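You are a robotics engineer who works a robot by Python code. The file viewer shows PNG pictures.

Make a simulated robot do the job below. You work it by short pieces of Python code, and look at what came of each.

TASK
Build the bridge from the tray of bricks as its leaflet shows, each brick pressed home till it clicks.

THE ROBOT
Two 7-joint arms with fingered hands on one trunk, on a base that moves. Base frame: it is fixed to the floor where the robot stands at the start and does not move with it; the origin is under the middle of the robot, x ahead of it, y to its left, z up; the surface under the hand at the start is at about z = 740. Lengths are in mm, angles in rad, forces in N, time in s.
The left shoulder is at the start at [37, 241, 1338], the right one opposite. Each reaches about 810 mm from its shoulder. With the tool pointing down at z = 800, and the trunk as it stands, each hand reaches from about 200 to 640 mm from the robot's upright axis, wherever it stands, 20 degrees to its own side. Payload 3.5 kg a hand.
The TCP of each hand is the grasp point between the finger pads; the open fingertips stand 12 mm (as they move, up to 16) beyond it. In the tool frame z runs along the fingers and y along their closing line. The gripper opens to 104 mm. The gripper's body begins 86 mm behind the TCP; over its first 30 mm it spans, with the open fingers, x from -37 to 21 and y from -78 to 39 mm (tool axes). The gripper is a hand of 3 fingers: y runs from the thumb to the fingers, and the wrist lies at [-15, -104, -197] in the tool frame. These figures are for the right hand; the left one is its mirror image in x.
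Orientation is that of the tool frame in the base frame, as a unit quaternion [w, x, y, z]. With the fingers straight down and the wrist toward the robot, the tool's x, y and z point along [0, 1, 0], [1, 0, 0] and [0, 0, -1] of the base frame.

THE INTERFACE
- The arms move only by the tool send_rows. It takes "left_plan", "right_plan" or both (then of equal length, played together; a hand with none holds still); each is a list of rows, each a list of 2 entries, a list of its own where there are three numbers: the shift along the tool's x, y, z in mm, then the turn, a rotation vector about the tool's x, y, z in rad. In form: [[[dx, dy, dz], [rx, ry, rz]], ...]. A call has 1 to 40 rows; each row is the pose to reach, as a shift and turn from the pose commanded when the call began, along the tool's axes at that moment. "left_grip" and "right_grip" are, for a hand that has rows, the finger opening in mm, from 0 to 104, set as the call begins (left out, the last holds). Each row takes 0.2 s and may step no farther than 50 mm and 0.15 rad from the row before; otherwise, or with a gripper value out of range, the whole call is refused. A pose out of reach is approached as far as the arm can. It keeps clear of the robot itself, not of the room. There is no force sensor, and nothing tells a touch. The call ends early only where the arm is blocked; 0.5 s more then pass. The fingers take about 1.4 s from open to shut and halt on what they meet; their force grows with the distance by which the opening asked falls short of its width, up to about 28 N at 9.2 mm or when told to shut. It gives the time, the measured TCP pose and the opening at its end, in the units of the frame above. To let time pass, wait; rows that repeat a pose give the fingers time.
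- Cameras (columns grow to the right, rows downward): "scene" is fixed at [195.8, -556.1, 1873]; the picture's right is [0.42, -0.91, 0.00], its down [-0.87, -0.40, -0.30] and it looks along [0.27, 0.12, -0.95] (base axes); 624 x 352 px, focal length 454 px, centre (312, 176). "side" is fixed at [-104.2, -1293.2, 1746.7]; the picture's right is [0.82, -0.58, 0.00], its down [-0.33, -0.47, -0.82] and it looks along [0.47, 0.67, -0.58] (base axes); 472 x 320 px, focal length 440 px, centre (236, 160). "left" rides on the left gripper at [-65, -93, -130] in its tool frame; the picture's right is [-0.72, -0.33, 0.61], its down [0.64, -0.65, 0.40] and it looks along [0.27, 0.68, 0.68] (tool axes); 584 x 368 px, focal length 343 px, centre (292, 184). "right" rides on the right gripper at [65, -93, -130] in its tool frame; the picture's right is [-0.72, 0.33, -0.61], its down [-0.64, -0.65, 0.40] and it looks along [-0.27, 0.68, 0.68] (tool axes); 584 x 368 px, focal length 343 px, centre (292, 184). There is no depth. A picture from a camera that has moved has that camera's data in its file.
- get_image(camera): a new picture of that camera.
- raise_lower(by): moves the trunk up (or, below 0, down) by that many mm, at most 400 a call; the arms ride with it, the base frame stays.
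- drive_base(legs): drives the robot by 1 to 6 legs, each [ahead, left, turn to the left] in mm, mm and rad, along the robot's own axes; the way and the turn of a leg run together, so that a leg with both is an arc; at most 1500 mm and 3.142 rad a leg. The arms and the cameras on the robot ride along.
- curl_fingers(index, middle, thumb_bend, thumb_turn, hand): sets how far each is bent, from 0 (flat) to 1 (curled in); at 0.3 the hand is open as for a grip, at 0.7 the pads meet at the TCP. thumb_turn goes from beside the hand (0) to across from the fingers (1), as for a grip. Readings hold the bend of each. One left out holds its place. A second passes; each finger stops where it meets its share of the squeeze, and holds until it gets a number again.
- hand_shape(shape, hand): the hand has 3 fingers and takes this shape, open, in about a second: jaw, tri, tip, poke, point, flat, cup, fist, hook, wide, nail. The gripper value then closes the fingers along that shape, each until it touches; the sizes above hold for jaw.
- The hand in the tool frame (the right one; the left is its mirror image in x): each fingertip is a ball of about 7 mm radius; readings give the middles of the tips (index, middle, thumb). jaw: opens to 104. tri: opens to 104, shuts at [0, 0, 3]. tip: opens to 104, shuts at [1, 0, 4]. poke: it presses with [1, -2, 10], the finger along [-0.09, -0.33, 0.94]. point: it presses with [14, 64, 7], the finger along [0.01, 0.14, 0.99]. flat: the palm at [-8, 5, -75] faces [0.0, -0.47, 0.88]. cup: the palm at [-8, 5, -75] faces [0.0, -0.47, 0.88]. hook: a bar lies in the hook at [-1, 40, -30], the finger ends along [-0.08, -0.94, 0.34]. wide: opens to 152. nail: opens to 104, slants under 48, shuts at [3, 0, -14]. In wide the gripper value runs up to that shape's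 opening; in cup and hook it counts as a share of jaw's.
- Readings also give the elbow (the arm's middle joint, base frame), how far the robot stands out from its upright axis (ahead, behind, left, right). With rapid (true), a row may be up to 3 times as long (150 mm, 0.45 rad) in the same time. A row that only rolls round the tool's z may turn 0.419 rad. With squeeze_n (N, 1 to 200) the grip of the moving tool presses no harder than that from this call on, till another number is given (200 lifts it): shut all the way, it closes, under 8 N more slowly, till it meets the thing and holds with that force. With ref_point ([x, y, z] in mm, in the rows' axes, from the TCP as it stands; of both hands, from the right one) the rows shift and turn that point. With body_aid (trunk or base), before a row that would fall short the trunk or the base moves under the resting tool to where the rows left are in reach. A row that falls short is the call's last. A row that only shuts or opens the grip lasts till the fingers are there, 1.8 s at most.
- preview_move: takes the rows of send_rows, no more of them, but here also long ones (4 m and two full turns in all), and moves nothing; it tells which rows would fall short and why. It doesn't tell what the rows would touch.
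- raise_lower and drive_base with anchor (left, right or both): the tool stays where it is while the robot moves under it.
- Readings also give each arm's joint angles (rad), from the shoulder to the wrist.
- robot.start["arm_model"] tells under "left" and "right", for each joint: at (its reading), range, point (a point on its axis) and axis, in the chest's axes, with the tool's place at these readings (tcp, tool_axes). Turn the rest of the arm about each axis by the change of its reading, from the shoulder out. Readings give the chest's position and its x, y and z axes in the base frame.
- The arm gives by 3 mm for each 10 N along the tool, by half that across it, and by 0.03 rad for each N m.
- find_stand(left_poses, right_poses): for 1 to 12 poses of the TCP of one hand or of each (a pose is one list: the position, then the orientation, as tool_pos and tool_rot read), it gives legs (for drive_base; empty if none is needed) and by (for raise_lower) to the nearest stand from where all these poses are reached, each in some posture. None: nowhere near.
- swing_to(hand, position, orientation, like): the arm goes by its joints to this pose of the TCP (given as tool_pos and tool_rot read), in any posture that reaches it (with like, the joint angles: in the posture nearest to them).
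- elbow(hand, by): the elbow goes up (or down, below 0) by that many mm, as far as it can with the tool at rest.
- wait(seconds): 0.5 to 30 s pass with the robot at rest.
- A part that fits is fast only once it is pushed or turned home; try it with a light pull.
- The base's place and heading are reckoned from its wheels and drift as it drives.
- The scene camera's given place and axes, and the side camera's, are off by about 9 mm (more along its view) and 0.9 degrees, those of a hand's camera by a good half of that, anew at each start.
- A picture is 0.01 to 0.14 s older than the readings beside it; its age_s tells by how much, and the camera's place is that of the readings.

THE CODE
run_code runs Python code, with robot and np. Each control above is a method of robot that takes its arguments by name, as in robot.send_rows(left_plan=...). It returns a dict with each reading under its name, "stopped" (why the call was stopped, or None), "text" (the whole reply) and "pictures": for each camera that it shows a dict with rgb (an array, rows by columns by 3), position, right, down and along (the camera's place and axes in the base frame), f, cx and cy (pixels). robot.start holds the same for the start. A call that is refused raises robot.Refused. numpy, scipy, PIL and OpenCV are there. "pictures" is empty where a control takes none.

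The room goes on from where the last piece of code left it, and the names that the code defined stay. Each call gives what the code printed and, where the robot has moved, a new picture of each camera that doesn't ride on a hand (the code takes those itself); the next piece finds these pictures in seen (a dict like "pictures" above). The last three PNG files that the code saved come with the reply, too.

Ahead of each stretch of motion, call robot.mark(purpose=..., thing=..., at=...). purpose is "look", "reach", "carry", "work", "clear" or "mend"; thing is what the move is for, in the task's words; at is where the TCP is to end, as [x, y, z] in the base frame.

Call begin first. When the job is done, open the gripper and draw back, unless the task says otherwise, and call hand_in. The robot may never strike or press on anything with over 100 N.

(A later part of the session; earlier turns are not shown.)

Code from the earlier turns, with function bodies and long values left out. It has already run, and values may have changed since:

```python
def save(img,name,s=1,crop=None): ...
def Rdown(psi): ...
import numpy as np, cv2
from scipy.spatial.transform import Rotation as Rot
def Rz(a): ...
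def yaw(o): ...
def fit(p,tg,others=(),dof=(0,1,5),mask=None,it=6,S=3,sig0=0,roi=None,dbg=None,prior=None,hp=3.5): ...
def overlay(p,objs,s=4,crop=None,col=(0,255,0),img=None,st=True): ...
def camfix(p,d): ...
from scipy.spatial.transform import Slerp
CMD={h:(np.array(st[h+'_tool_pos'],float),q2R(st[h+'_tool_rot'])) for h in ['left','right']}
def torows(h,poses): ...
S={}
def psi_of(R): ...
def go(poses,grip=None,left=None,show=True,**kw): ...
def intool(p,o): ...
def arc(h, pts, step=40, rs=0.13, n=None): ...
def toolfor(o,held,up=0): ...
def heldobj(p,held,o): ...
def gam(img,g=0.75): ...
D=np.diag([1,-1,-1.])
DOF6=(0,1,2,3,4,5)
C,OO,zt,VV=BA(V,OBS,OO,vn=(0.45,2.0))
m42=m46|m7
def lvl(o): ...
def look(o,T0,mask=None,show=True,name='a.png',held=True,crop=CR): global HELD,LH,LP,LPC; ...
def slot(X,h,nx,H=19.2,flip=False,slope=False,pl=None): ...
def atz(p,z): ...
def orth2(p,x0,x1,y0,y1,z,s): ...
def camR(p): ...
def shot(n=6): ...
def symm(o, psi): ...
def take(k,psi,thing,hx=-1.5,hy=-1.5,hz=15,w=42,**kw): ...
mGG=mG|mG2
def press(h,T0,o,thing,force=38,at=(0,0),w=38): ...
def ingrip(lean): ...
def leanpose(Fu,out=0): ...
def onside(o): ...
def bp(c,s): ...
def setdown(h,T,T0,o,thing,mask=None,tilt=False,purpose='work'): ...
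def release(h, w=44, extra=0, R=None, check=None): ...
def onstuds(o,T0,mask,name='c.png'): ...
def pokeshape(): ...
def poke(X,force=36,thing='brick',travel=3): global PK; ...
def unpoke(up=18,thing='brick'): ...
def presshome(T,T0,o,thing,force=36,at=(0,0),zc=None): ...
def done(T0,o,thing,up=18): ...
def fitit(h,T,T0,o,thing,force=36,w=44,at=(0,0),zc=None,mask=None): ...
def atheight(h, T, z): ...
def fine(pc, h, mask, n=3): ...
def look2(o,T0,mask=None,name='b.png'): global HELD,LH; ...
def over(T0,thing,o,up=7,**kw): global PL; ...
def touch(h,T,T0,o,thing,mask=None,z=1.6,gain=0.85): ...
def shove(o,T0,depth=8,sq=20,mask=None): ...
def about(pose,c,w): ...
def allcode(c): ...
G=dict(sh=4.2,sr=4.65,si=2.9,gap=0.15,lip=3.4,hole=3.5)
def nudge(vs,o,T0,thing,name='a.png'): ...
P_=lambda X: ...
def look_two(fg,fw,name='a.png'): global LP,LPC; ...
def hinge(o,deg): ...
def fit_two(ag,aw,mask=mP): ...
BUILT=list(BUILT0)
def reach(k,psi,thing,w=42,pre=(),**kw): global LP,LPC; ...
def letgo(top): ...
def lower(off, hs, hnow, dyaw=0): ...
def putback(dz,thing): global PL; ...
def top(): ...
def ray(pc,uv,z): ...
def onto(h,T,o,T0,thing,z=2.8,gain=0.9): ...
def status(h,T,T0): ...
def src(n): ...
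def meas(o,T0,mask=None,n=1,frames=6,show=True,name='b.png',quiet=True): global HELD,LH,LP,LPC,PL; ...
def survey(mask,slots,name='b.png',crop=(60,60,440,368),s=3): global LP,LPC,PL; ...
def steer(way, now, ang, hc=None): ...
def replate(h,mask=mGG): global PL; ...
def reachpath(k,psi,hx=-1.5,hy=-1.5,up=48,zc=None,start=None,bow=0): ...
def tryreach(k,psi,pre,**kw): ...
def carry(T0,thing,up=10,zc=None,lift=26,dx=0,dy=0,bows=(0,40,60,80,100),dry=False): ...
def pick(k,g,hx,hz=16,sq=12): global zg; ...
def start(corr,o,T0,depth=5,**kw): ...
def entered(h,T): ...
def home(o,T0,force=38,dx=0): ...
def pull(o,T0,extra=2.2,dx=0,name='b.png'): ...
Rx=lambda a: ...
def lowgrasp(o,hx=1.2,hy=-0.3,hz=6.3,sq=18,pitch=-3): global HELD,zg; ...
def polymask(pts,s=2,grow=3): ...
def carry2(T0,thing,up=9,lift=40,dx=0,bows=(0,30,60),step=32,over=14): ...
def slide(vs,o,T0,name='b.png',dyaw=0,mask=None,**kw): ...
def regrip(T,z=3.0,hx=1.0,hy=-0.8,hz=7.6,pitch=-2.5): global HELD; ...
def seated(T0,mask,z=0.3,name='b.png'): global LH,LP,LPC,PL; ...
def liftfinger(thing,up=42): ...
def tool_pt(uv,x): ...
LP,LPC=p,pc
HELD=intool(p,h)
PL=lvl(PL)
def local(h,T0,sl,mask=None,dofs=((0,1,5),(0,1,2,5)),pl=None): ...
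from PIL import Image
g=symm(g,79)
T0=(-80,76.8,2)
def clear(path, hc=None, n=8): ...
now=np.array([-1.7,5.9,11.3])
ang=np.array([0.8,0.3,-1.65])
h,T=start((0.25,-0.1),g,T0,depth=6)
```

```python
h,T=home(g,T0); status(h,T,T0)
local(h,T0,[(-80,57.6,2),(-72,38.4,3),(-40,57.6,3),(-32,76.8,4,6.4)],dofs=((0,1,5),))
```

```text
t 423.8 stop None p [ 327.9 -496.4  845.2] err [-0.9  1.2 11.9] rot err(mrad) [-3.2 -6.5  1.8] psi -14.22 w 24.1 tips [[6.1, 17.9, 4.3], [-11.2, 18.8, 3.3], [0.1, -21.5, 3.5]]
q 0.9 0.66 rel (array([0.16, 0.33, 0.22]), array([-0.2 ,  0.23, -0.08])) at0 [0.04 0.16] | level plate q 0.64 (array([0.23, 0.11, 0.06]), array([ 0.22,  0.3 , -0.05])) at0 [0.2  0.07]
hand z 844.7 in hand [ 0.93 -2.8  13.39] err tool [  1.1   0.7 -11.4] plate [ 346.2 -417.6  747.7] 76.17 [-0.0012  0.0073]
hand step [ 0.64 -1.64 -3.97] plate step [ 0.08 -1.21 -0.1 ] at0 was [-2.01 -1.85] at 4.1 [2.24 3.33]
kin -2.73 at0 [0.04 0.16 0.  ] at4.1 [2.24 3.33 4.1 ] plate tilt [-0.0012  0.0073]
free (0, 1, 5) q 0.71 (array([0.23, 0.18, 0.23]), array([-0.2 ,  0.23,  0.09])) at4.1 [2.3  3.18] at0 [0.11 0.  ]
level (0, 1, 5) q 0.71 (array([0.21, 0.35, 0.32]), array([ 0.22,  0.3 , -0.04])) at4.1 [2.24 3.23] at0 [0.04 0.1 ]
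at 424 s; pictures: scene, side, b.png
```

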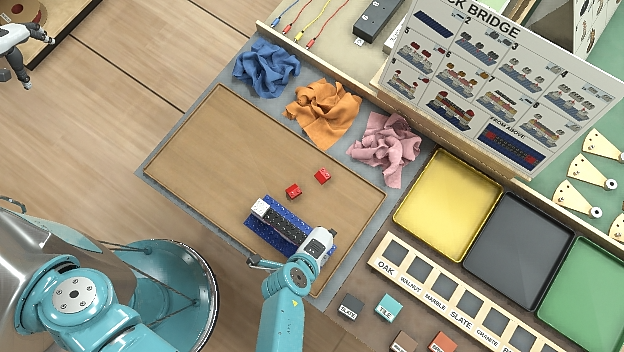

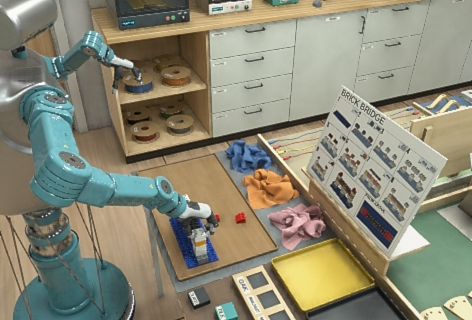

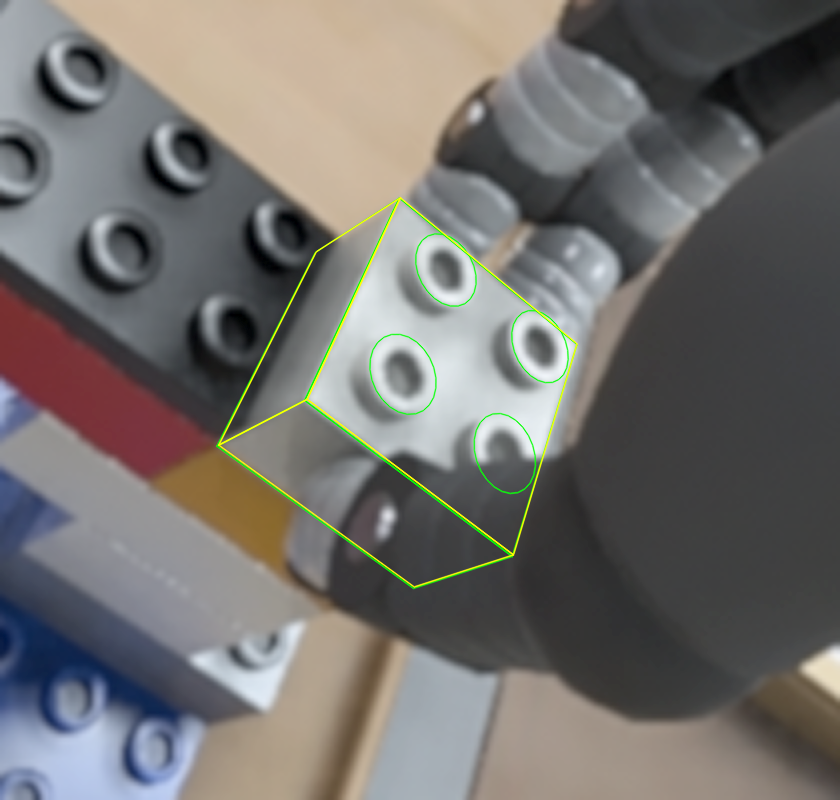

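```python
h,T,lf=pull(g,T0,extra=2.6)
```

```text
t 424.9 stop None p [ 330.  -496.3  850.2] err [0.6 1.4 1.1] rot err(mrad) [-1.3 -2.4  1.8] psi -14.22 w 24.8 tips [[6.1, 18.8, 3.6], [-11.2, 20.3, 4.3], [0.1, -21.5, 3.5]]
q 0.91 0.67 rel (array([-0.18,  0.29,  0.01]), array([-0.01,  0.55, -0.35])) at0 [-0.18  0.28] | level plate q 0.49 (array([0.67, 0.66, 0.82]), array([ 0.39,  1.67, -0.98])) at0 [0.24 0.06]
hand z 849.97 in hand [ 0.63 -2.28 15.63] err tool [ 2.5 -1.4 -0.9] plate [ 345.  -417.4  749.6] 76.42 [-0.0195  0.0068]
replate q 0.67 [ 345.  -417.4  749.6] 76.42 [-0.0196  0.0068] (array([-0.18,  0.28, -0.02]), array([-0.01,  0.54, -0.35])) at0 [-0.17  0.29 -0.  ]
plate lifted here 3.4
at 425 s; pictures: scene, side, b.png
```

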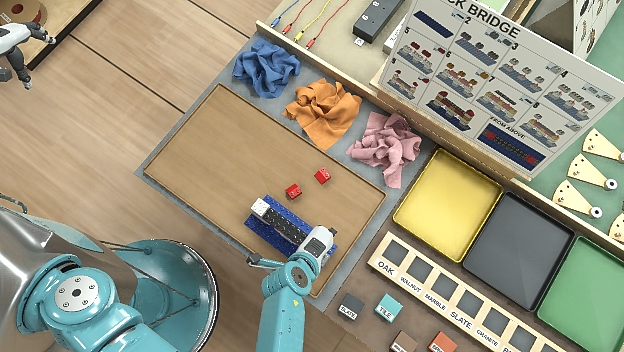

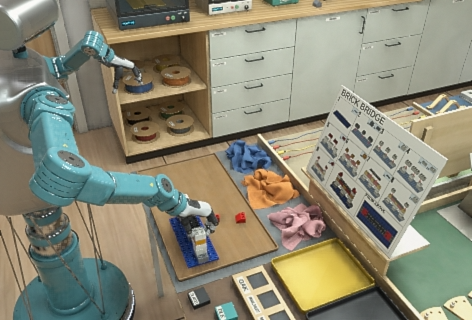

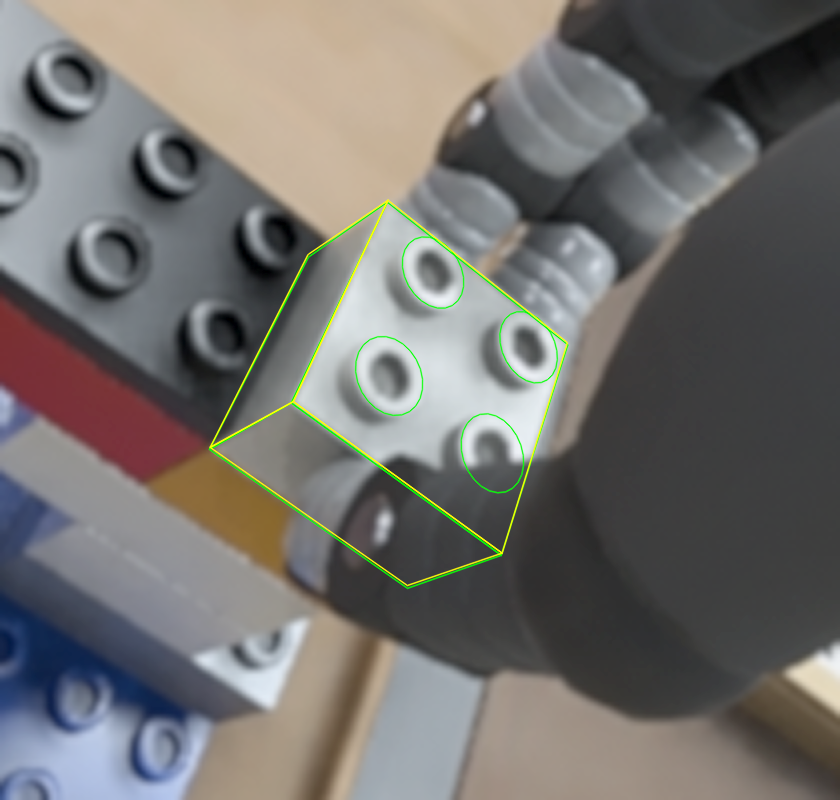

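```python
BUILT.append(T0)
import cv2
def pj(p,X):
    d=np.atleast_2d(X)-p['position']; z=d@np.array(p['along']); return np.c_[p['cx']+p['f']*(d@np.array(p['right']))/z, p['cy']+p['f']*(d@np.array(p['down']))/z]
ps=seen['side']; s=10; x0,y0,x1,y1=140,160,240,260
im=cv2.resize(ps['rgb'][y0:y1,x0:x1],None,fx=s,fy=s,interpolation=cv2.INTER_CUBIC).copy()
for t,c in [((0,0,0),(255,0,0)),((0,-21,3.5),(255,0,0)),((0,-58,-50),(0,255,0)),((0,-58,-90),(0,255,0)),((0,-78,-86),(255,255,0)),((0,-78,-116),(255,255,0)),((-15,-104,-197),(255,0,255)),((0,39,-86),(0,0,255))]:
    u=pj(ps,S['p']+S['R']@np.array(t,float))[0]; cv2.circle(im,(int((u[0]-x0)*s),int((u[1]-y0)*s)),6,c,-1)
Image.fromarray(im).save('a.png')
OO['sL']['t']=np.array([451.,-379.5,zt]); OO['sR']['t']=np.array([520.5,-433.,zt])
pre=letgo(top())
print(tryreach('sL',-31,pre,hx=0,hy=-1,zc=878)[:200])
print(tryreach('sR',-120,pre,hx=0,hy=-1,zc=878)[:400])
print(OO['sL'])
```

```text
every row is in reach
right fingertips at the last pose, as now bent (base frame): [[471.0, -383.0, 758.0], [463.0, -399.0, 758.0], [432.0, -368.0, 759.0]]
every row is in reach
right fingertips at the last pose, as now bent (base frame): [[515.0, -452.0, 758.0], [500.0, -444.0, 758.0], [530.0, -413.0, 759.0]]
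{'nx': 2, 'ny': 2, 'H': 19.2, 'slope': True, 'R': array([[ 0.51913188, -0.85469415,  0.        ],
       [ 0.85469415,  0.51913188,  0.        ],
       [ 0.        ,  0.        ,  1.        ]]), 't': array([ 451.        , -379.5       ,  747.69086009])}
at 425 s; pictures: scene, side, a.png
```

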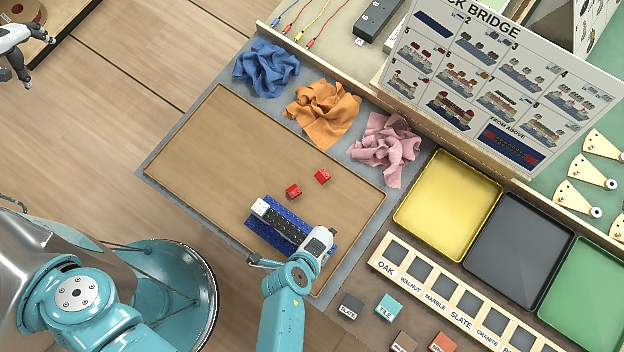

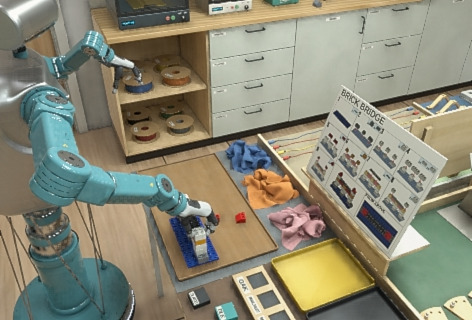

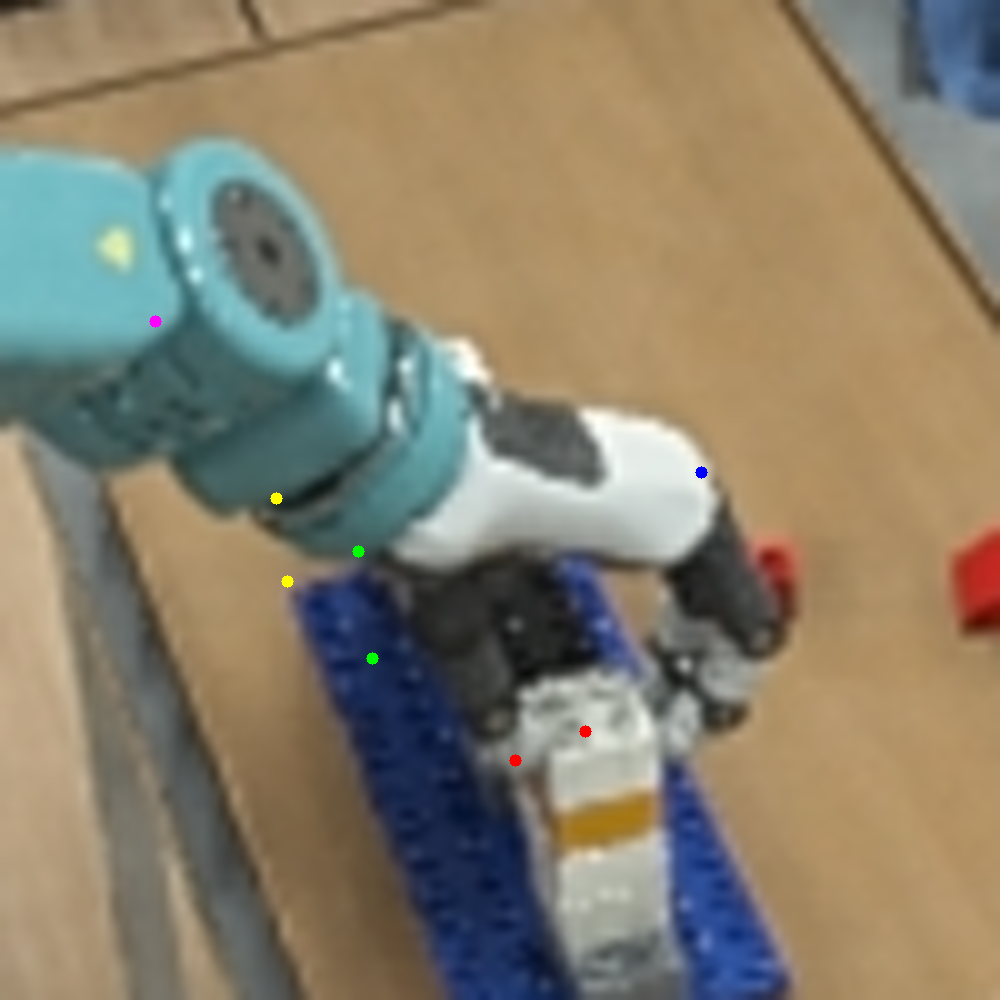

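```python
putback(3,'white 2x2 brick')
g=reach('sL',-31,'red slope brick',w=42,hx=0.5,hy=-1,pre=letgo(top()),zc=877)
save(gam(overlay(LPC,[g],4,(150,190,380,368))),'a.png'); save(gam(overlay(LPC,[],2)),'b.png')
```

```text
t 425.5 stop None p [ 329.5 -497.9  845.5] err [ 0.1 -0.2 -0.6] rot err(mrad) [-2.9 -3.6  1.8] psi -14.22 w 24.8 tips [[6.1, 18.8, 3.6], [-11.2, 20.3, 4.3], [0.1, -21.5, 3.5]]
 t 429.0 stop None p [ 451.3 -379.8  795.1] err [-0.3  0.6 -0.6] rot err(mrad) [ 1.  -1.7 -1.4] psi -31.08 w 40.0 tips [[6.0, 27.5, 4.1], [-11.0, 28.0, 3.9], [-1.2, -28.8, 3.3]]
sL hough 0 None q 0.66 [ 451.7 -379.9  746.9] 58.0
sL hough 0 None q 0.66 [ 451.8 -380.3  746.3] 58.2
sL hough 0 None q 0.66 [ 451.7 -379.8  746.9] 57.9
at 429 s; pictures: scene, side, a.png, b.png
```

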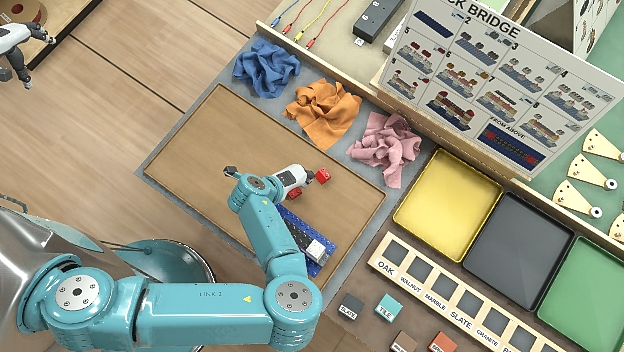

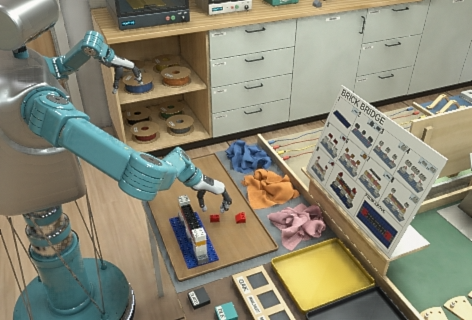

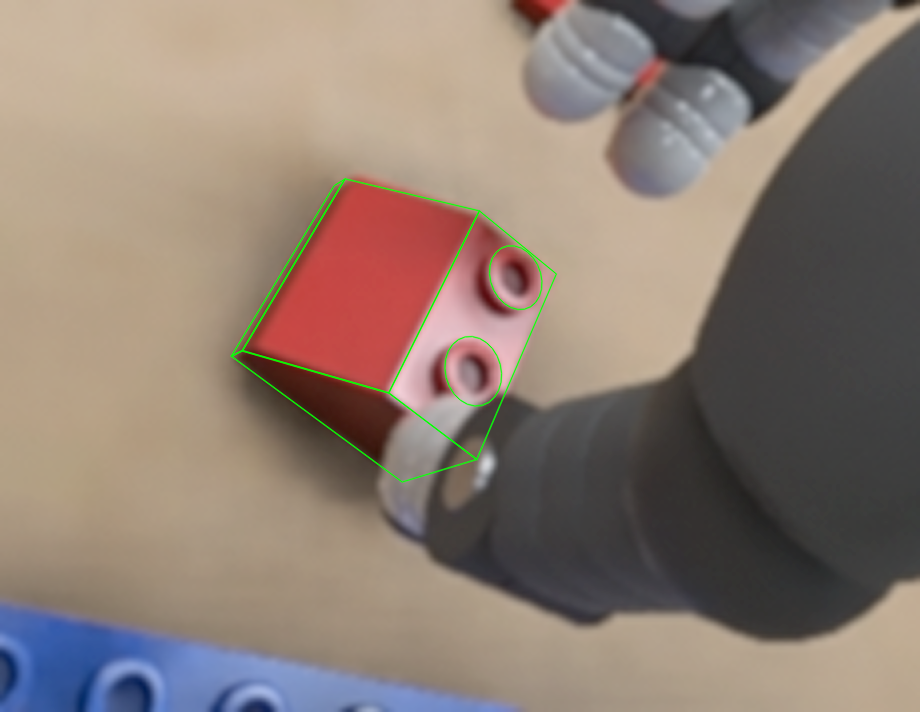

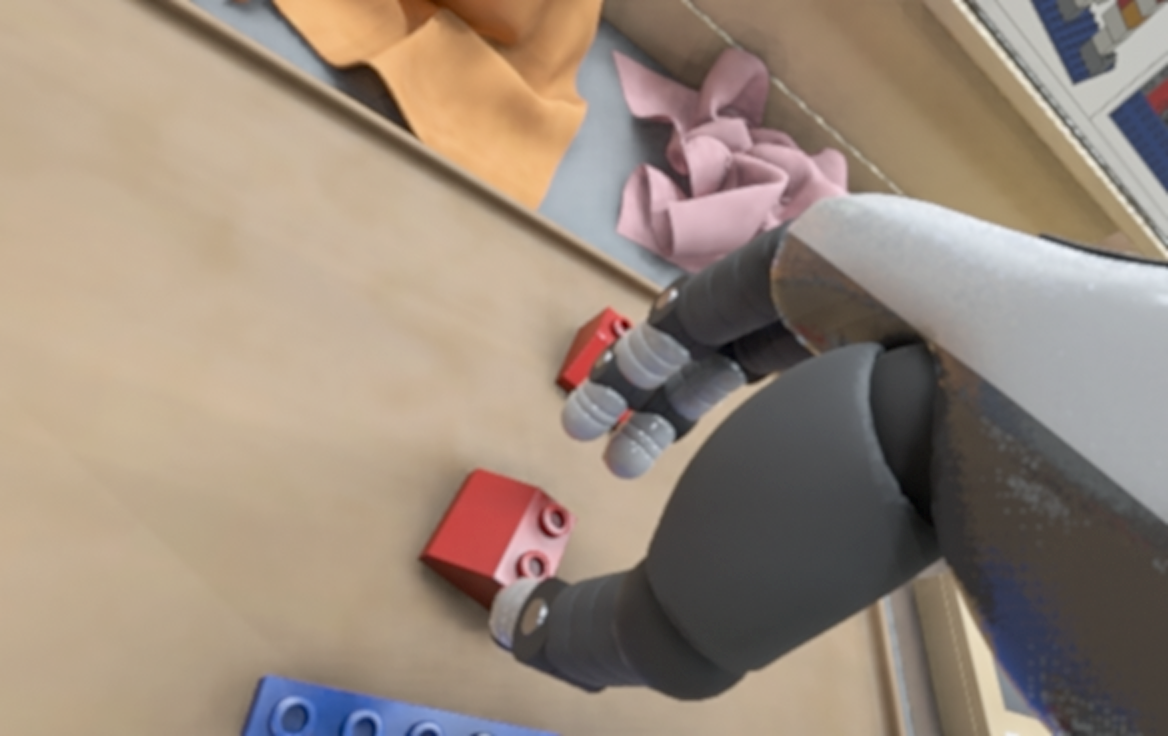

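```python
def pj(p,X):
    X=np.asarray(X,float)-p['position']; zz=np.maximum(X@p['along'],5)
    return np.stack([p['cx']+p['f']*(X@p['right'])/zz,p['cy']+p['f']*(X@p['down'])/zz],-1)
print(G)
G.setdefault('ridge',0.0)
def faces(o):
    a=o['nx']*8-G['gap']; b=o['ny']*8-G['gap']; H=o['H']
    if not o['slope']: prof=[(-a,0),(a,0),(a,H),(-a,H)]
    else: prof=[(-a,0),(a,0),(a,G['lip']),(G['ridge'],H),(-a,H)]
    F=[]
    for i in range(len(prof)):
        (x0,z0),(x1,z1)=prof[i],prof[(i+1)%len(prof)]
        F.append((np.array([[x0,-b,z0],[x1,-b,z1],[x1,b,z1],[x0,b,z0]]),np.array([z1-z0,0,-(x1-x0)])))
    for s in (-1,1): F.append((np.array([[x,s*b,z] for x,z in prof]),np.array([0,s,0])))
    return F
p=shot(8); pc=camfix(p,C['right']); LP,LPC=p,pc
l0=G['lip']
for lip in (1.6,2.4,3.4,4.2,5.0,6.4):
    G['lip']=lip
    r=fit(pc,dict(g,t=np.r_[g['t'][:2],zt]),[],mask=m42,dof=(0,1,2,5),it=9,S=5)
    print(lip,round(r['q'],3),round(r['cost'],4),r['o']['t'].round(2),round(yaw(r['o']),2))
G['lip']=l0
save(gam(overlay(pc,[],10,(200,225,300,315))),'a.png')
```

```text
{'sh': 4.2, 'sr': 4.65, 'si': 2.9, 'gap': 0.15, 'lip': 3.4, 'hole': 3.5}
1.6 0.632 0.2639 [ 451.74 -379.61  747.13] 57.39
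2.4 0.644 0.2566 [ 451.84 -380.05  746.53] 57.71
3.4 0.66 0.246 [ 451.89 -380.46  746.05] 58.05
4.2 0.673 0.2348 [ 452.09 -381.1   745.11] 58.45
5.0 0.68 0.2273 [ 452.   -380.97  745.25] 58.59
6.4 0.68 0.2241 [ 451.64 -380.28  746.23] 58.88
at 429 s; pictures: a.png
```

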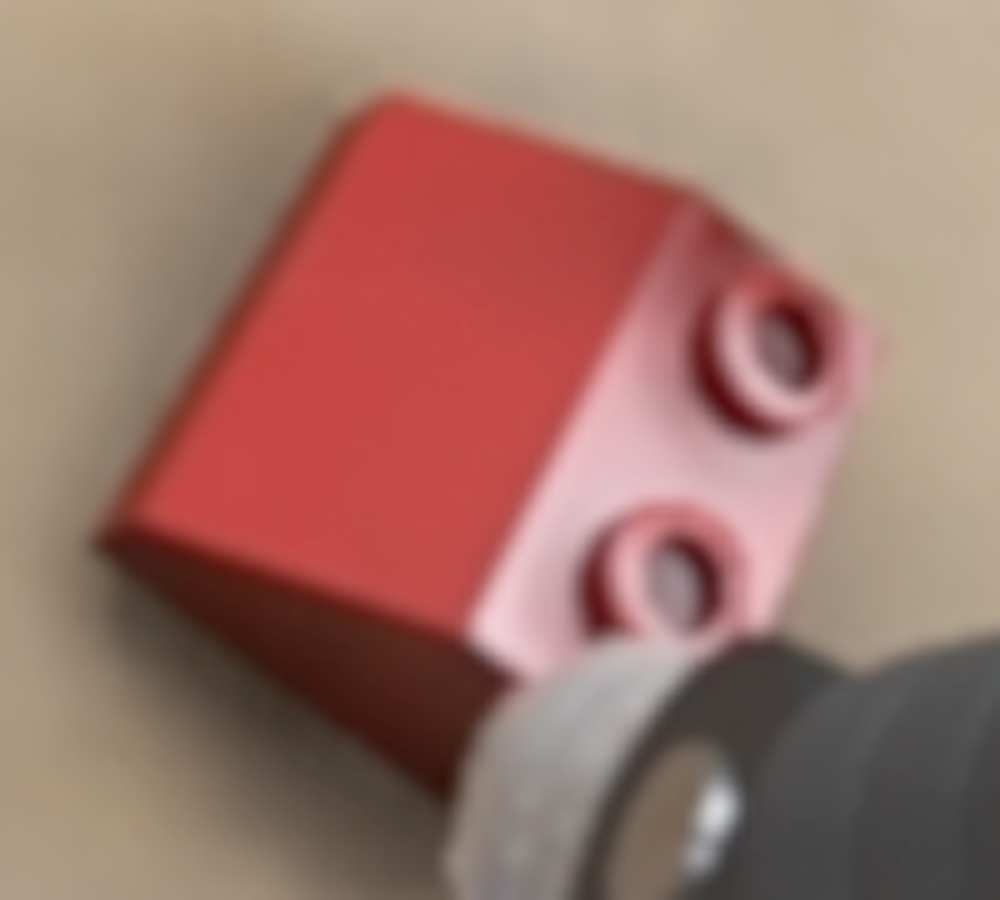

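```python
G['lip']=5.6
r=fit(pc,dict(g,t=np.r_[g['t'][:2],zt]),[],mask=m42,dof=(0,1,5),it=9,S=5); g=r['o']; print(r['q'],g['t'],yaw(g))
pick('sL',g,0.5,hz=14)
```

```text
0.6693988786464756 [ 451.24782823 -379.36313362  747.69086009] 58.60517872660428
 t 430.3 stop None p [ 452.4 -379.6  761.3] err [-1.3  2.5 -0.7] rot err(mrad) [ 0.2 -4.5  4.5] psi -31.08 w 40.0 tips [[6.0, 27.5, 4.1], [-11.0, 28.0, 3.9], [-1.2, -28.8, 3.3]]
 t 431.8 stop None p [ 452.4 -379.7  761.3] err [-1.3  2.4 -0.7] rot err(mrad) [ 0.2 -4.5  4.5] psi -31.08 w 27.3 tips [[6.5, 19.3, 4.2], [-11.2, 19.0, 4.3], [0.5, -22.6, 3.3]]
held hough 0 None q 0.82 [-1.22 -0.54 15.92] [-1.  -1.4  1.9] sd 3.4
hand over tray 14.68675216661029
at 432 s; pictures: scene, side, a.png
```

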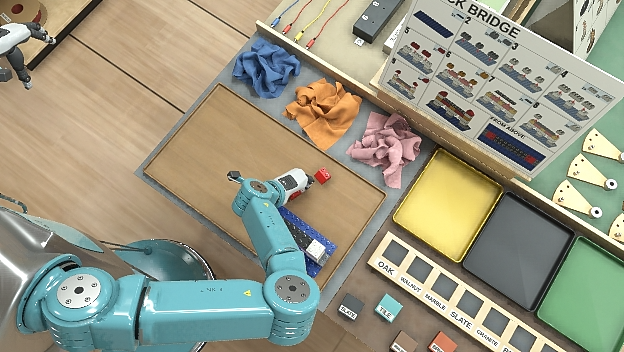

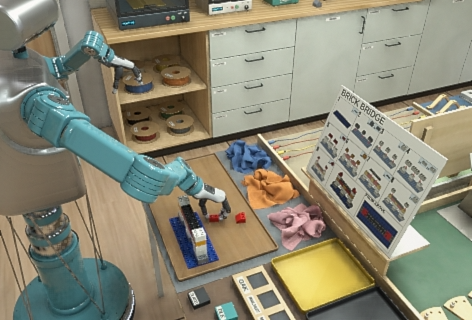

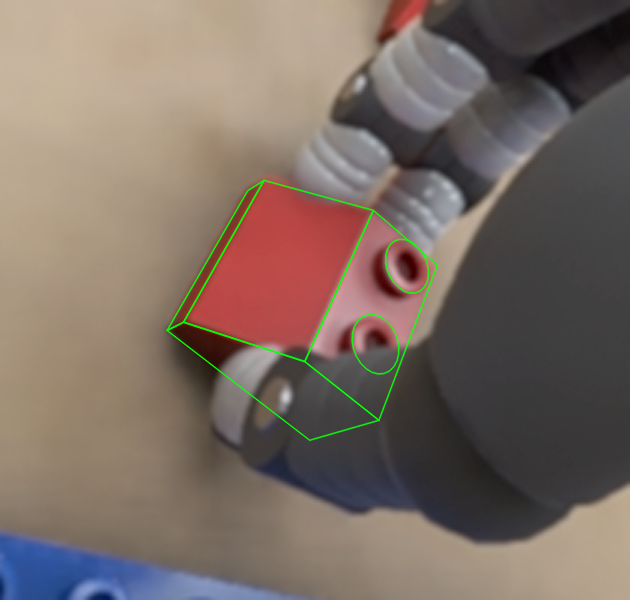

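```python
p=shot(10); pc=camfix(p,C['right']); LP,LPC=p,pc
h0=heldobj(p,HELD,g); h0['R']=Rz(yaw(h0))
for lip in (4.8,5.6,6.4,7.2):
  for ridge in (-0.4,0,0.4):
    G['lip']=lip; G['ridge']=ridge
    r=fit(pc,h0,[],mask=mGG,dof=(0,1,2,5),it=8,S=5); r6=fit(pc,r['o'],[],mask=mGG,dof=DOF6,it=8,S=5)
    a=intool(p,r['o']); b=intool(p,r6['o'])
    print(lip,ridge,round(r['q'],3),round(r['cost'],4),a[0].round(2),round(yaw(r['o']),1),'| 6dof',round(r6['cost'],4),b[0].round(2),np.degrees(Rot.from_matrix(b[1]@D).as_rotvec()).round(1))
G['lip']=5.6; G['ridge']=0
```

```text
4.8 -0.4 0.762 0.1363 [-1.53  0.02 17.04] 57.0 | 6dof 0.1324 [-1.48 -0.19 16.31] [-1.1 -1.8  2.5]
4.8 0 0.794 0.1212 [-1.47 -0.07 16.92] 57.0 | 6dof 0.1159 [-1.540e+00  1.000e-02  1.663e+01] [-1.  -1.2  2.2]
4.8 0.4 0.815 0.1099 [-1.33 -0.34 16.53] 57.0 | 6dof 0.1094 [-1.19 -0.77 15.95] [ 0.1 -0.8  2.2]
5.6 -0.4 0.77 0.1293 [-1.02 -0.73 16.08] 57.1 | 6dof 0.1237 [-1.12 -0.76 15.67] [-0.9 -1.7  2.2]
5.6 0 0.802 0.1151 [-1.04 -0.7  16.15] 57.2 | 6dof 0.1074 [-1.06 -0.9  15.44] [-1.  -1.8  2.2]
5.6 0.4 0.824 0.1025 [-0.88 -1.01 15.68] 57.2 | 6dof 0.1007 [-0.98 -0.95 15.53] [-0.5 -0.9  1.9]
6.4 -0.4 0.773 0.1257 [-0.58 -1.41 15.22] 57.3 | 6dof 0.1166 [-0.76 -1.46 14.74] [-1.  -2.3  2.3]
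6.4 0 0.807 0.1107 [-0.58 -1.41 15.24] 57.4 | 6dof 0.1016 [-0.81 -1.26 14.93] [-1.3 -2.   2. ]
6.4 0.4 0.827 0.0998 [-0.55 -1.54 15.06] 57.4 | 6dof 0.0956 [-0.62 -1.5  14.73] [-0.8 -1.2  1.8]
7.2 -0.4 0.766 0.1308 [-0.24 -1.92 14.66] 57.6 | 6dof 0.1128 [-0.61 -1.8  14.25] [-1.4 -3.1  2.3]
7.2 0 0.8 0.1157 [-0.24 -1.93 14.68] 57.6 | 6dof 0.1 [-0.33 -2.31 13.77] [-0.8 -2.5  2.2]
7.2 0.4 0.819 0.1056 [-0.02 -2.33 14.09] 57.6 | 6dof 0.0988 [-0.21 -2.41 13.71] [-0.5 -1.7  1.9]
at 432 s; pictures: none, as the robot has not moved
```

```python
for lip in (5.6,6.0,6.4,6.8):
  for ridge in (0.4,0.7,1.0,1.4):
    G['lip']=lip; G['ridge']=ridge
    r=fit(pc,h0,[],mask=mGG,dof=(0,1,2,5),it=8,S=5); r6=fit(pc,r['o'],[],mask=mGG,dof=DOF6,it=8,S=5)
    a=intool(p,r['o']); b=intool(p,r6['o'])
    print(lip,ridge,round(r['q'],3),round(r['cost'],4),a[0].round(2),round(yaw(r['o']),1),'| 6dof',round(r6['cost'],4),b[0].round(2),np.degrees(Rot.from_matrix(b[1]@D).as_rotvec()).round(1))
G['lip']=6.2; G['ridge']=0.6
r=fit(pc,h0,[],mask=mGG,dof=(0,1,2,5),it=8,S=5)
box=(228,212,335,312)
save(np.hstack([gam(overlay(pc,[],7,box)),gam(overlay(pc,[r['o']],7,box))]),'a.png')
```

```text
5.6 0.4 0.824 0.1025 [-0.88 -1.01 15.68] 57.2 | 6dof 0.1007 [-0.98 -0.95 15.53] [-0.5 -0.9  1.9]
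5.6 0.7 0.822 0.1034 [-0.8  -1.24 15.31] 57.2 | 6dof 0.1034 [-0.79 -1.21 15.25] [-0.2 -0.2  1.7]
5.6 1.0 0.804 0.114 [-0.71 -1.41 15.06] 57.2 | 6dof 0.1124 [-0.54 -1.57 14.86] [0.3 0.4 1.6]
5.6 1.4 0.775 0.1289 [-0.71 -1.42 15.09] 57.3 | 6dof 0.1282 [-0.8  -1.19 15.3 ] [-0.2 -0.2  1.6]
6.0 0.4 0.827 0.1004 [-0.73 -1.24 15.41] 57.3 | 6dof 0.0975 [-0.8  -1.18 15.18] [-0.7 -0.9  1.8]
6.0 0.7 0.823 0.1017 [-0.55 -1.61 14.85] 57.3 | 6dof 0.1011 [-0.6  -1.52 14.88] [-0.2 -0.4  1.7]
6.0 1.0 0.803 0.1123 [-0.48 -1.77 14.6 ] 57.3 | 6dof 0.1126 [-0.47 -1.8  14.55] [ 0.  -0.3  1.7]
6.0 1.4 0.778 0.1267 [-0.57 -1.6  14.88] 57.4 | 6dof 0.1279 [-0.68 -1.3  15.03] [-0.6 -0.4  1.5]
6.4 0.4 0.827 0.0998 [-0.55 -1.54 15.06] 57.4 | 6dof 0.0956 [-0.62 -1.5  14.73] [-0.8 -1.2  1.8]
6.4 0.7 0.824 0.1019 [-0.45 -1.74 14.72] 57.4 | 6dof 0.1017 [-0.41 -1.91 14.37] [-0.2 -0.7  1.8]
6.4 1.0 0.803 0.1125 [-0.31 -2.02 14.3 ] 57.4 | 6dof 0.1116 [-0.56 -1.32 14.86] [-1.  -0.3  1.3]
6.4 1.4 0.775 0.1278 [-0.36 -1.91 14.51] 57.4 | 6dof 0.1273 [-0.52 -1.58 14.66] [-0.8 -0.7  1.5]
6.8 0.4 0.823 0.1021 [-0.26 -1.97 14.53] 57.5 | 6dof 0.0968 [-0.36 -2.   14.13] [-0.7 -1.4  1.8]
6.8 0.7 0.819 0.1047 [-0.14 -2.23 14.1 ] 57.5 | 6dof 0.104 [-0.23 -2.36 13.83] [-0.2 -1.2  1.9]
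6.8 1.0 0.8 0.1151 [-0.07 -2.39 13.86] 57.5 | 6dof 0.1148 [-0.43 -1.83 14.39] [-0.6 -0.9  1.5]
6.8 1.4 0.769 0.1314 [-0.16 -2.21 14.15] 57.5 | 6dof 0.1315 [-0.32 -2.09 13.97] [-0.9 -1.5  1.8]
at 432 s; pictures: a.png
```

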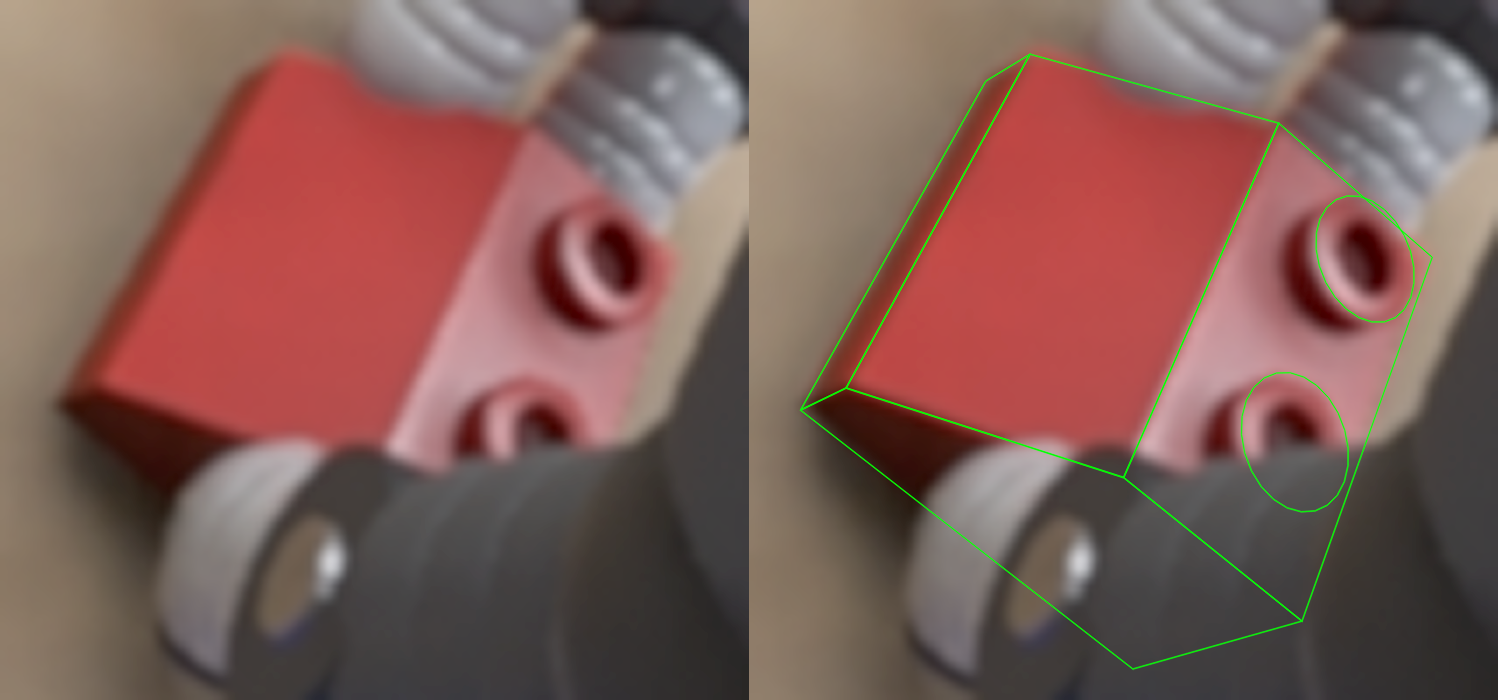

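```python
G['lip']=6.3; G['ridge']=0.55
r=fit(pc,h0,[],mask=mGG,dof=(0,1,2,5),it=8,S=5); HELD=intool(p,r['o']); print(HELD[0]); zg=14.2
T0=(80,96,2,19.2,False,True); BIAS=np.array([0.3,0.55,0.7])
def overpath(T0,up,way):
    T=lvl(slot(*T0)); a=np.degrees(Rot.from_matrix(HELD[1]@D).as_rotvec())
    pt,Rt_=toolfor(T,(HELD[0]+[0.25,-0.4,-0.6],Rot.from_matrix(HELD[1]).as_matrix()),up); Rt_=Rdown(psi_of(Rt_)); p0_,R0_=CMD['right']; sl=Slerp([0,1],Rot.from_matrix([R0_,Rt_]))
    w=[(np.r_[(p0_+(pt-p0_)*u)[:2],z if z>100 else pt[2]+z],sl(k).as_matrix()) for u,z,k in way]+[(pt,Rt_)]
    return arc('right',w),pt
path,pt=overpath(T0,8.5,[(0.02,790,0.03),(0.13,835,0.4),(0.36,0,0.8),(0.7,8,0.97),(0.95,5,1)])
print([q.round(0).tolist() for q,R in path],psi_of(path[-1][1])); print(clear(path))
print(robot.preview_move(right_plan=torows('right',path))['text'])
```

```text
[-0.47946619 -1.66873593 14.84021669]
[[452.0, -381.0, 793.0], [445.0, -378.0, 824.0], [435.0, -373.0, 855.0], [417.0, -364.0, 876.0], [387.0, -350.0, 881.0], [366.0, -340.0, 873.0]] -11.958245696187102
[np.float64(43.4), np.float64(36.7), np.float64(25.2), np.float64(8.4), np.float64(7.2), np.float64(3.7)]
every row is in reach
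right fingertips at the last pose, as now bent (base frame): [[385.0, -337.0, 869.0], [381.0, -353.0, 869.0], [343.0, -334.0, 870.0]]
at 432 s; pictures: scene, side
```

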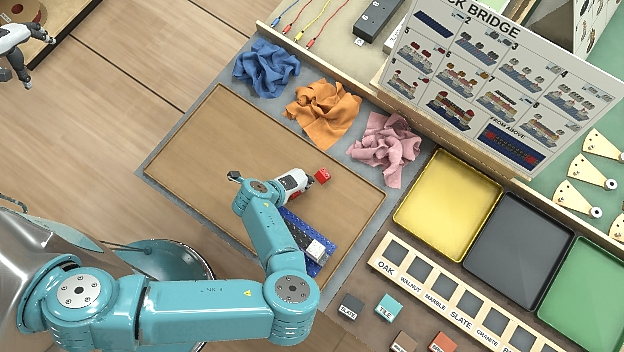

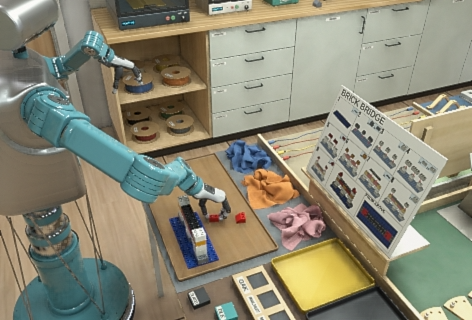

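```python
Rt=path[-1][1]; ps_=pt-[0,0,8.5]
for dz,dxx in [(20,0),(24,0),(24,5),(28,5),(32,8)]:
    print(dz,dxx,robot.preview_move(right_plan=torows('right',path+[(ps_,Rt),(ps_+[dxx,0,dz],Rt)]))['text'][:170])
print(S.get('right_joints'),[k for k in S])
```

```text
20 0 every row is in reach
right fingertips at the last pose, as now bent (base frame): [[385.0, -337.0, 881.0], [381.0, -353.0, 881.0], [343.0, -334.0, 881.0]]
24 0 every row is in reach
right fingertips at the last pose, as now bent (base frame): [[385.0, -337.0, 885.0], [381.0, -353.0, 885.0], [343.0, -334.0, 885.0]]
24 5 every row is in reach
right fingertips at the last pose, as now bent (base frame): [[390.0, -337.0, 885.0], [386.0, -353.0, 885.0], [348.0, -334.0, 886.0]]
28 5 every row is in reach
right fingertips at the last pose, as now bent (base frame): [[390.0, -337.0, 889.0], [386.0, -353.0, 889.0], [348.0, -334.0, 890.0]]
32 8 every row is in reach
right fingertips at the last pose, as now bent (base frame): [[393.0, -337.0, 893.0], [389.0, -353.0, 893.0], [351.0, -334.0, 894.0]]
None ['stopped', 'text', 't', 'left_tool_pos', 'left_tool_rot', 'left_grip_width', 'left_shape', 'left_bend', 'left_fingertips', 'left_joint angles', 'left_elbow', 'right_tool_pos', 'right_tool_rot', 'right_grip_width', 'right_shape', 'right_bend', 'right_fingertips', 'right_joint angles', 'right_elbow', "right joints allow a turn about the tool's z of", 'trunk travel left (down, up)', 'robot x, y, heading', 'stands out', 'chest position', 'chest axes', 'pictures', 'p', 'R']
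at 432 s; pictures: scene, side
```

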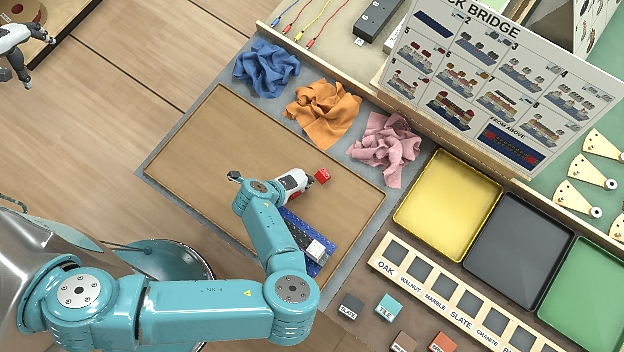

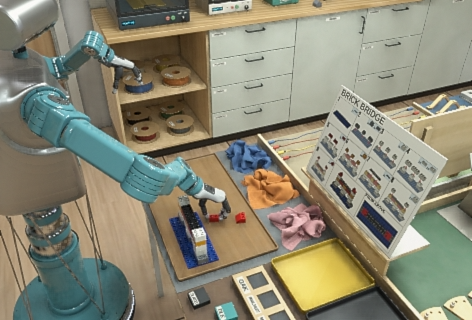

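```python
path,pt=overpath(T0,8.5,[(0.02,785,0.03),(0.12,835,0.4),(0.34,2,0.8),(0.68,10,0.97),(0.95,6,1)])
path=path[:-1]+[((path[-2][0]*0.25+pt*0.75)+[0,0,3],path[-1][1]),path[-1]]
print([q.round(0).tolist() for q,R in path],clear(path))
robot.mark(purpose='carry',thing='red slope brick',at=(pt-[0,0,8.5]).tolist())
go(path)
h,T=meas(g,T0); status(h,T,T0)
SLL=[(80,76.8,2),(80,57.6,2),(72,38.4,3),(40,57.6,3)]
local(h,T0,SLL)
```

```text
[[451.0, -381.0, 794.0], [445.0, -378.0, 826.0], [436.0, -373.0, 858.0], [418.0, -365.0, 878.0], [388.0, -350.0, 883.0], [371.0, -342.0, 878.0], [366.0, -340.0, 873.0]] [np.float64(42.7), np.float64(36.8), np.float64(26.1), np.float64(10.9), np.float64(9.6), np.float64(9.1), np.float64(3.7)]
 t 433.9 stop None p [ 364.6 -340.1  873.7] err [-1.2 -0.3  0.9] rot err(mrad) [-1.6 -1.3  3.3] psi -11.77 w 27.3 tips [[6.5, 19.3, 4.2], [-11.9, 19.2, 3.4], [0.5, -22.6, 3.3]]
q 0.71 0.58 rel (array([0.49, 3.91, 9.74]), array([-1.81,  2.07,  0.45])) at0 [-4.42 -3.54] | level plate q 0.57 (array([0.3 , 3.12, 9.74]), array([-1.18,  1.95,  0.37])) at0 [-4.55 -4.15]
hand z 874.44 in hand [-0.69 -1.92 14.42] err tool [ 0.5 -1.4 -1.6] plate [ 345.4 -417.8  747.7] 75.8 [0.002  0.0111]
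kin 10.15 at0 [-4.42 -3.54 -0.  ] at4.1 [-2.35 -0.4   4.1 ] plate tilt [0.002  0.0111]
free (0, 1, 5) q 0.68 (array([0.68, 3.84, 9.74]), array([-1.8 ,  2.07, -0.31])) at4.1 [-2.22 -0.44] at0 [-4.33 -3.55]
free (0, 1, 2, 5) q 0.69 (array([ 2.  ,  5.8 , 14.35]), array([-1.8 ,  2.07, -0.18])) at4.1 [-3.26 -1.99] at0 [-5.36 -5.1 ]
level (0, 1, 5) q 0.68 (array([0.69, 3.37, 9.94]), array([-1.17,  1.96, -0.24])) at4.1 [-2.27 -0.95] at0 [-4.35 -3.99]
level (0, 1, 2, 5) q 0.68 (array([ 0.88,  3.66, 10.63]), array([-1.17,  1.96, -0.15])) at4.1 [-2.42 -1.18] at0 [-4.49 -4.22]
at 434 s; pictures: scene, side, b.png
```

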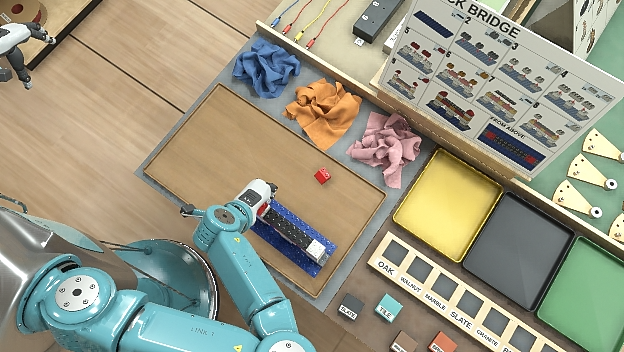

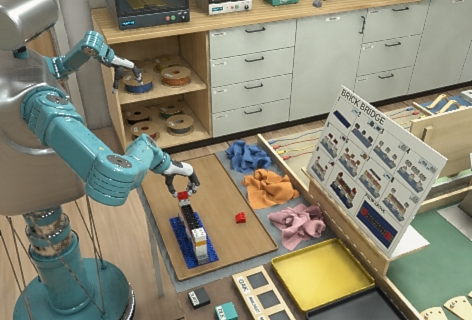

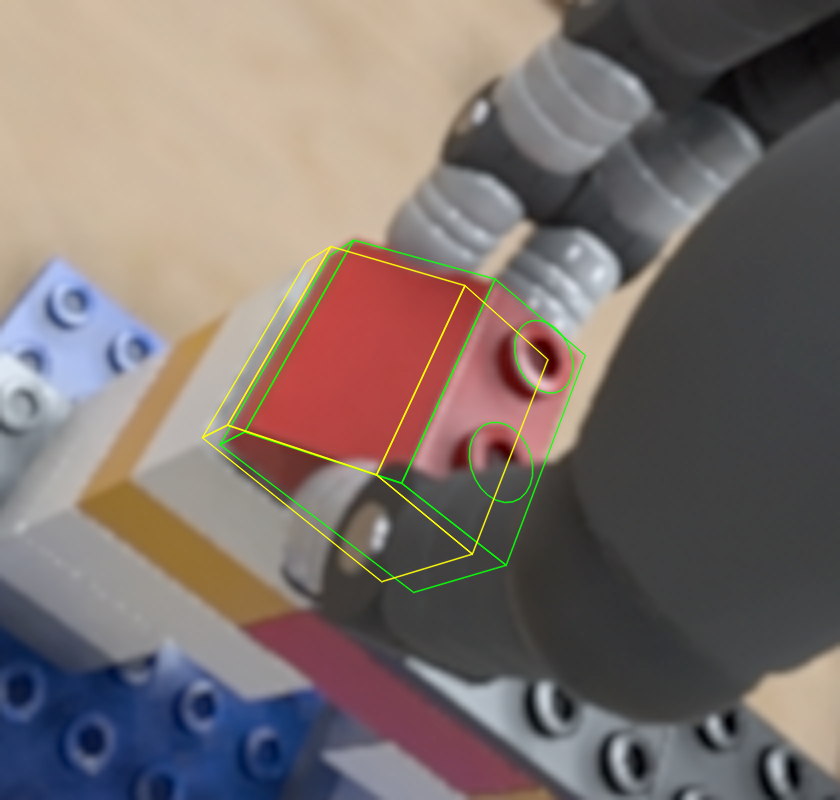

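```python
now=np.array([0.4,3.1,9.7]); ang=np.array([-0.7,0.9,-0.2])
robot.mark(purpose='work',thing='red slope brick',at=(S['p']-Rz(yaw(PL))@now).tolist())
go(steer([(0.1,1.0,7.6,0,0),(0,0,5.8,0,0),(0,0,4.7,0,0),(0,0,3.9,0,0)],now,ang))
h,T=meas(g,T0); status(h,T,T0)
local(h,T0,SLL); local(h,T0,SLL[:2],dofs=((0,1,5),))
```

```text
t 435.1 stop None p [ 368.7 -340.   868.9] err [-0.1  1.2  1.9] rot err(mrad) [-4.5  0.5 -0.1] psi -11.76 w 27.3 tips [[6.5, 19.3, 4.2], [-11.9, 19.2, 3.4], [0.5, -22.6, 3.3]]
q 0.76 0.57 rel (array([-0.34,  1.38,  4.19]), array([-1.1 ,  1.44,  0.46])) at0 [-2.36 -1.75] | level plate q 0.56 (array([-0.37,  0.46,  3.89]), array([-0.39,  1.51,  0.26])) at0 [-2.24 -2.37]
hand z 867.26 in hand [-0.45 -2.37 13.86] err tool [ 1.4 -1.  -0.2] plate [ 346.  -416.8  746.9] 75.73 [-0.0013  0.0125]
kin 2.97 at0 [-2.36 -1.75 -0.  ] at4.1 [-0.39  1.31  4.1 ] plate tilt [-0.0013  0.0125]
free (0, 1, 5) q 0.7 (array([-0.11,  1.19,  4.19]), array([-1.09,  1.44, -0.4 ])) at4.1 [-0.15  1.12] at0 [-2.17 -1.91]
free (0, 1, 2, 5) q 0.7 (array([0.56, 2.23, 6.84]), array([-1.09,  1.44, -0.57])) at4.1 [-0.8   0.21] at0 [-2.82 -2.82]
level (0, 1, 5) q 0.68 (array([-0.1 ,  0.58,  4.09]), array([-0.37,  1.51, -0.54])) at4.1 [-0.1   0.59] at0 [-2.11 -2.37]
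level (0, 1, 2, 5) q 0.68 (array([0.19, 1.02, 5.16]), array([-0.37,  1.51, -0.53])) at4.1 [-0.33  0.26] at0 [-2.34 -2.69]
free (0, 1, 5) q 0.68 (array([-0.12,  1.11,  4.19]), array([-1.1 ,  1.44, -0.02])) at4.1 [-0.17  1.04] at0 [-2.16 -2.01]
level (0, 1, 5) q 0.71 (array([-0.14,  0.42,  4.09]), array([-0.38,  1.51,  0.02])) at4.1 [-0.14  0.43] at0 [-2.12 -2.54]
at 435 s; pictures: scene, side, b.png
```

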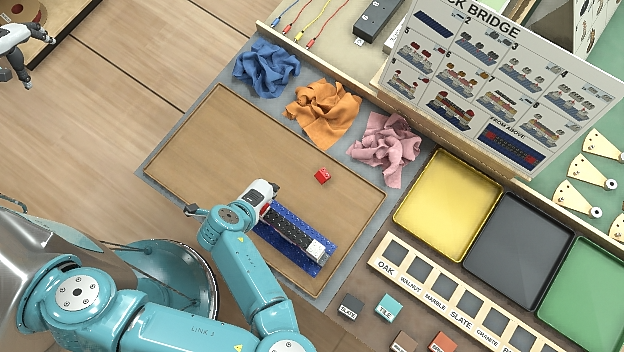

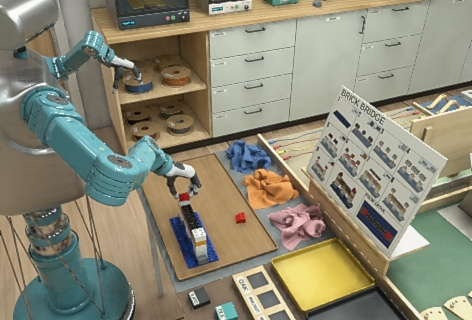

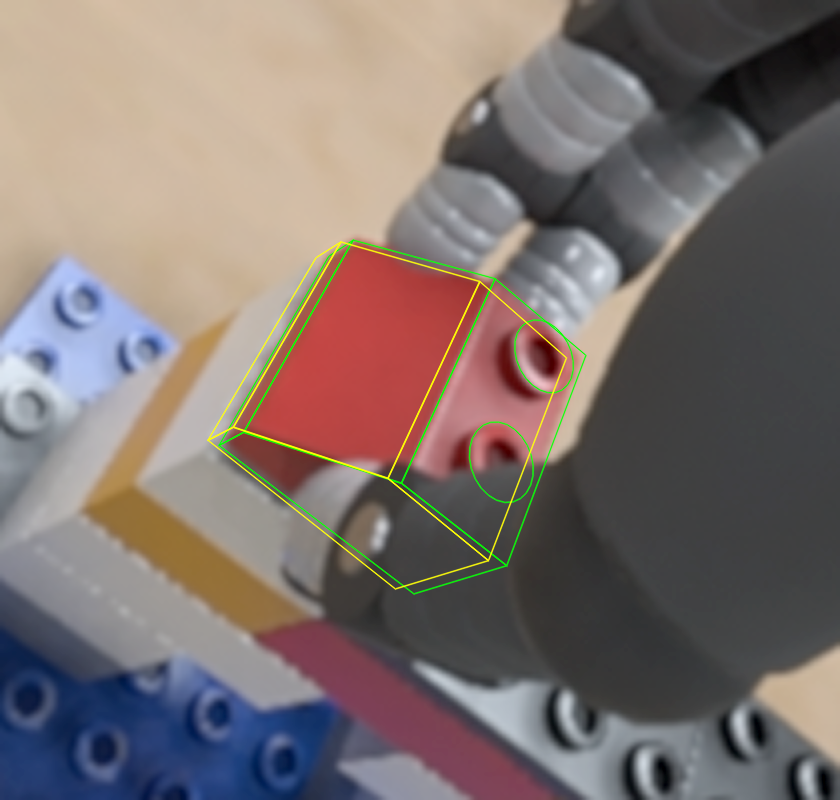

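```python
box=(195,215,285,315)
pl=lvl(PL); tg=[slot(*s_,pl=pl) for s_ in SLL[:2]]
r=fit(LPC,tg,[h,pl]+[slot(*s_,pl=pl) for s_ in BUILT if s_ not in SLL[:2]],mask=mGG,dof=(0,1,5),it=8,sig0=1.0)
Tq=dict(r['o'],slope=True,t=r['o']['t']+[0,0,19.2+4.1])
ov=gam(overlay(LPC,r['objs'],8,box,st=False)); ov=overlay(LPC,[Tq],8,box,col=(0,255,255),img=ov,st=False)
save(np.hstack([gam(overlay(LPC,[],8,box)),ov]),'a.png')
```

```text
at 435 s; pictures: a.png
```

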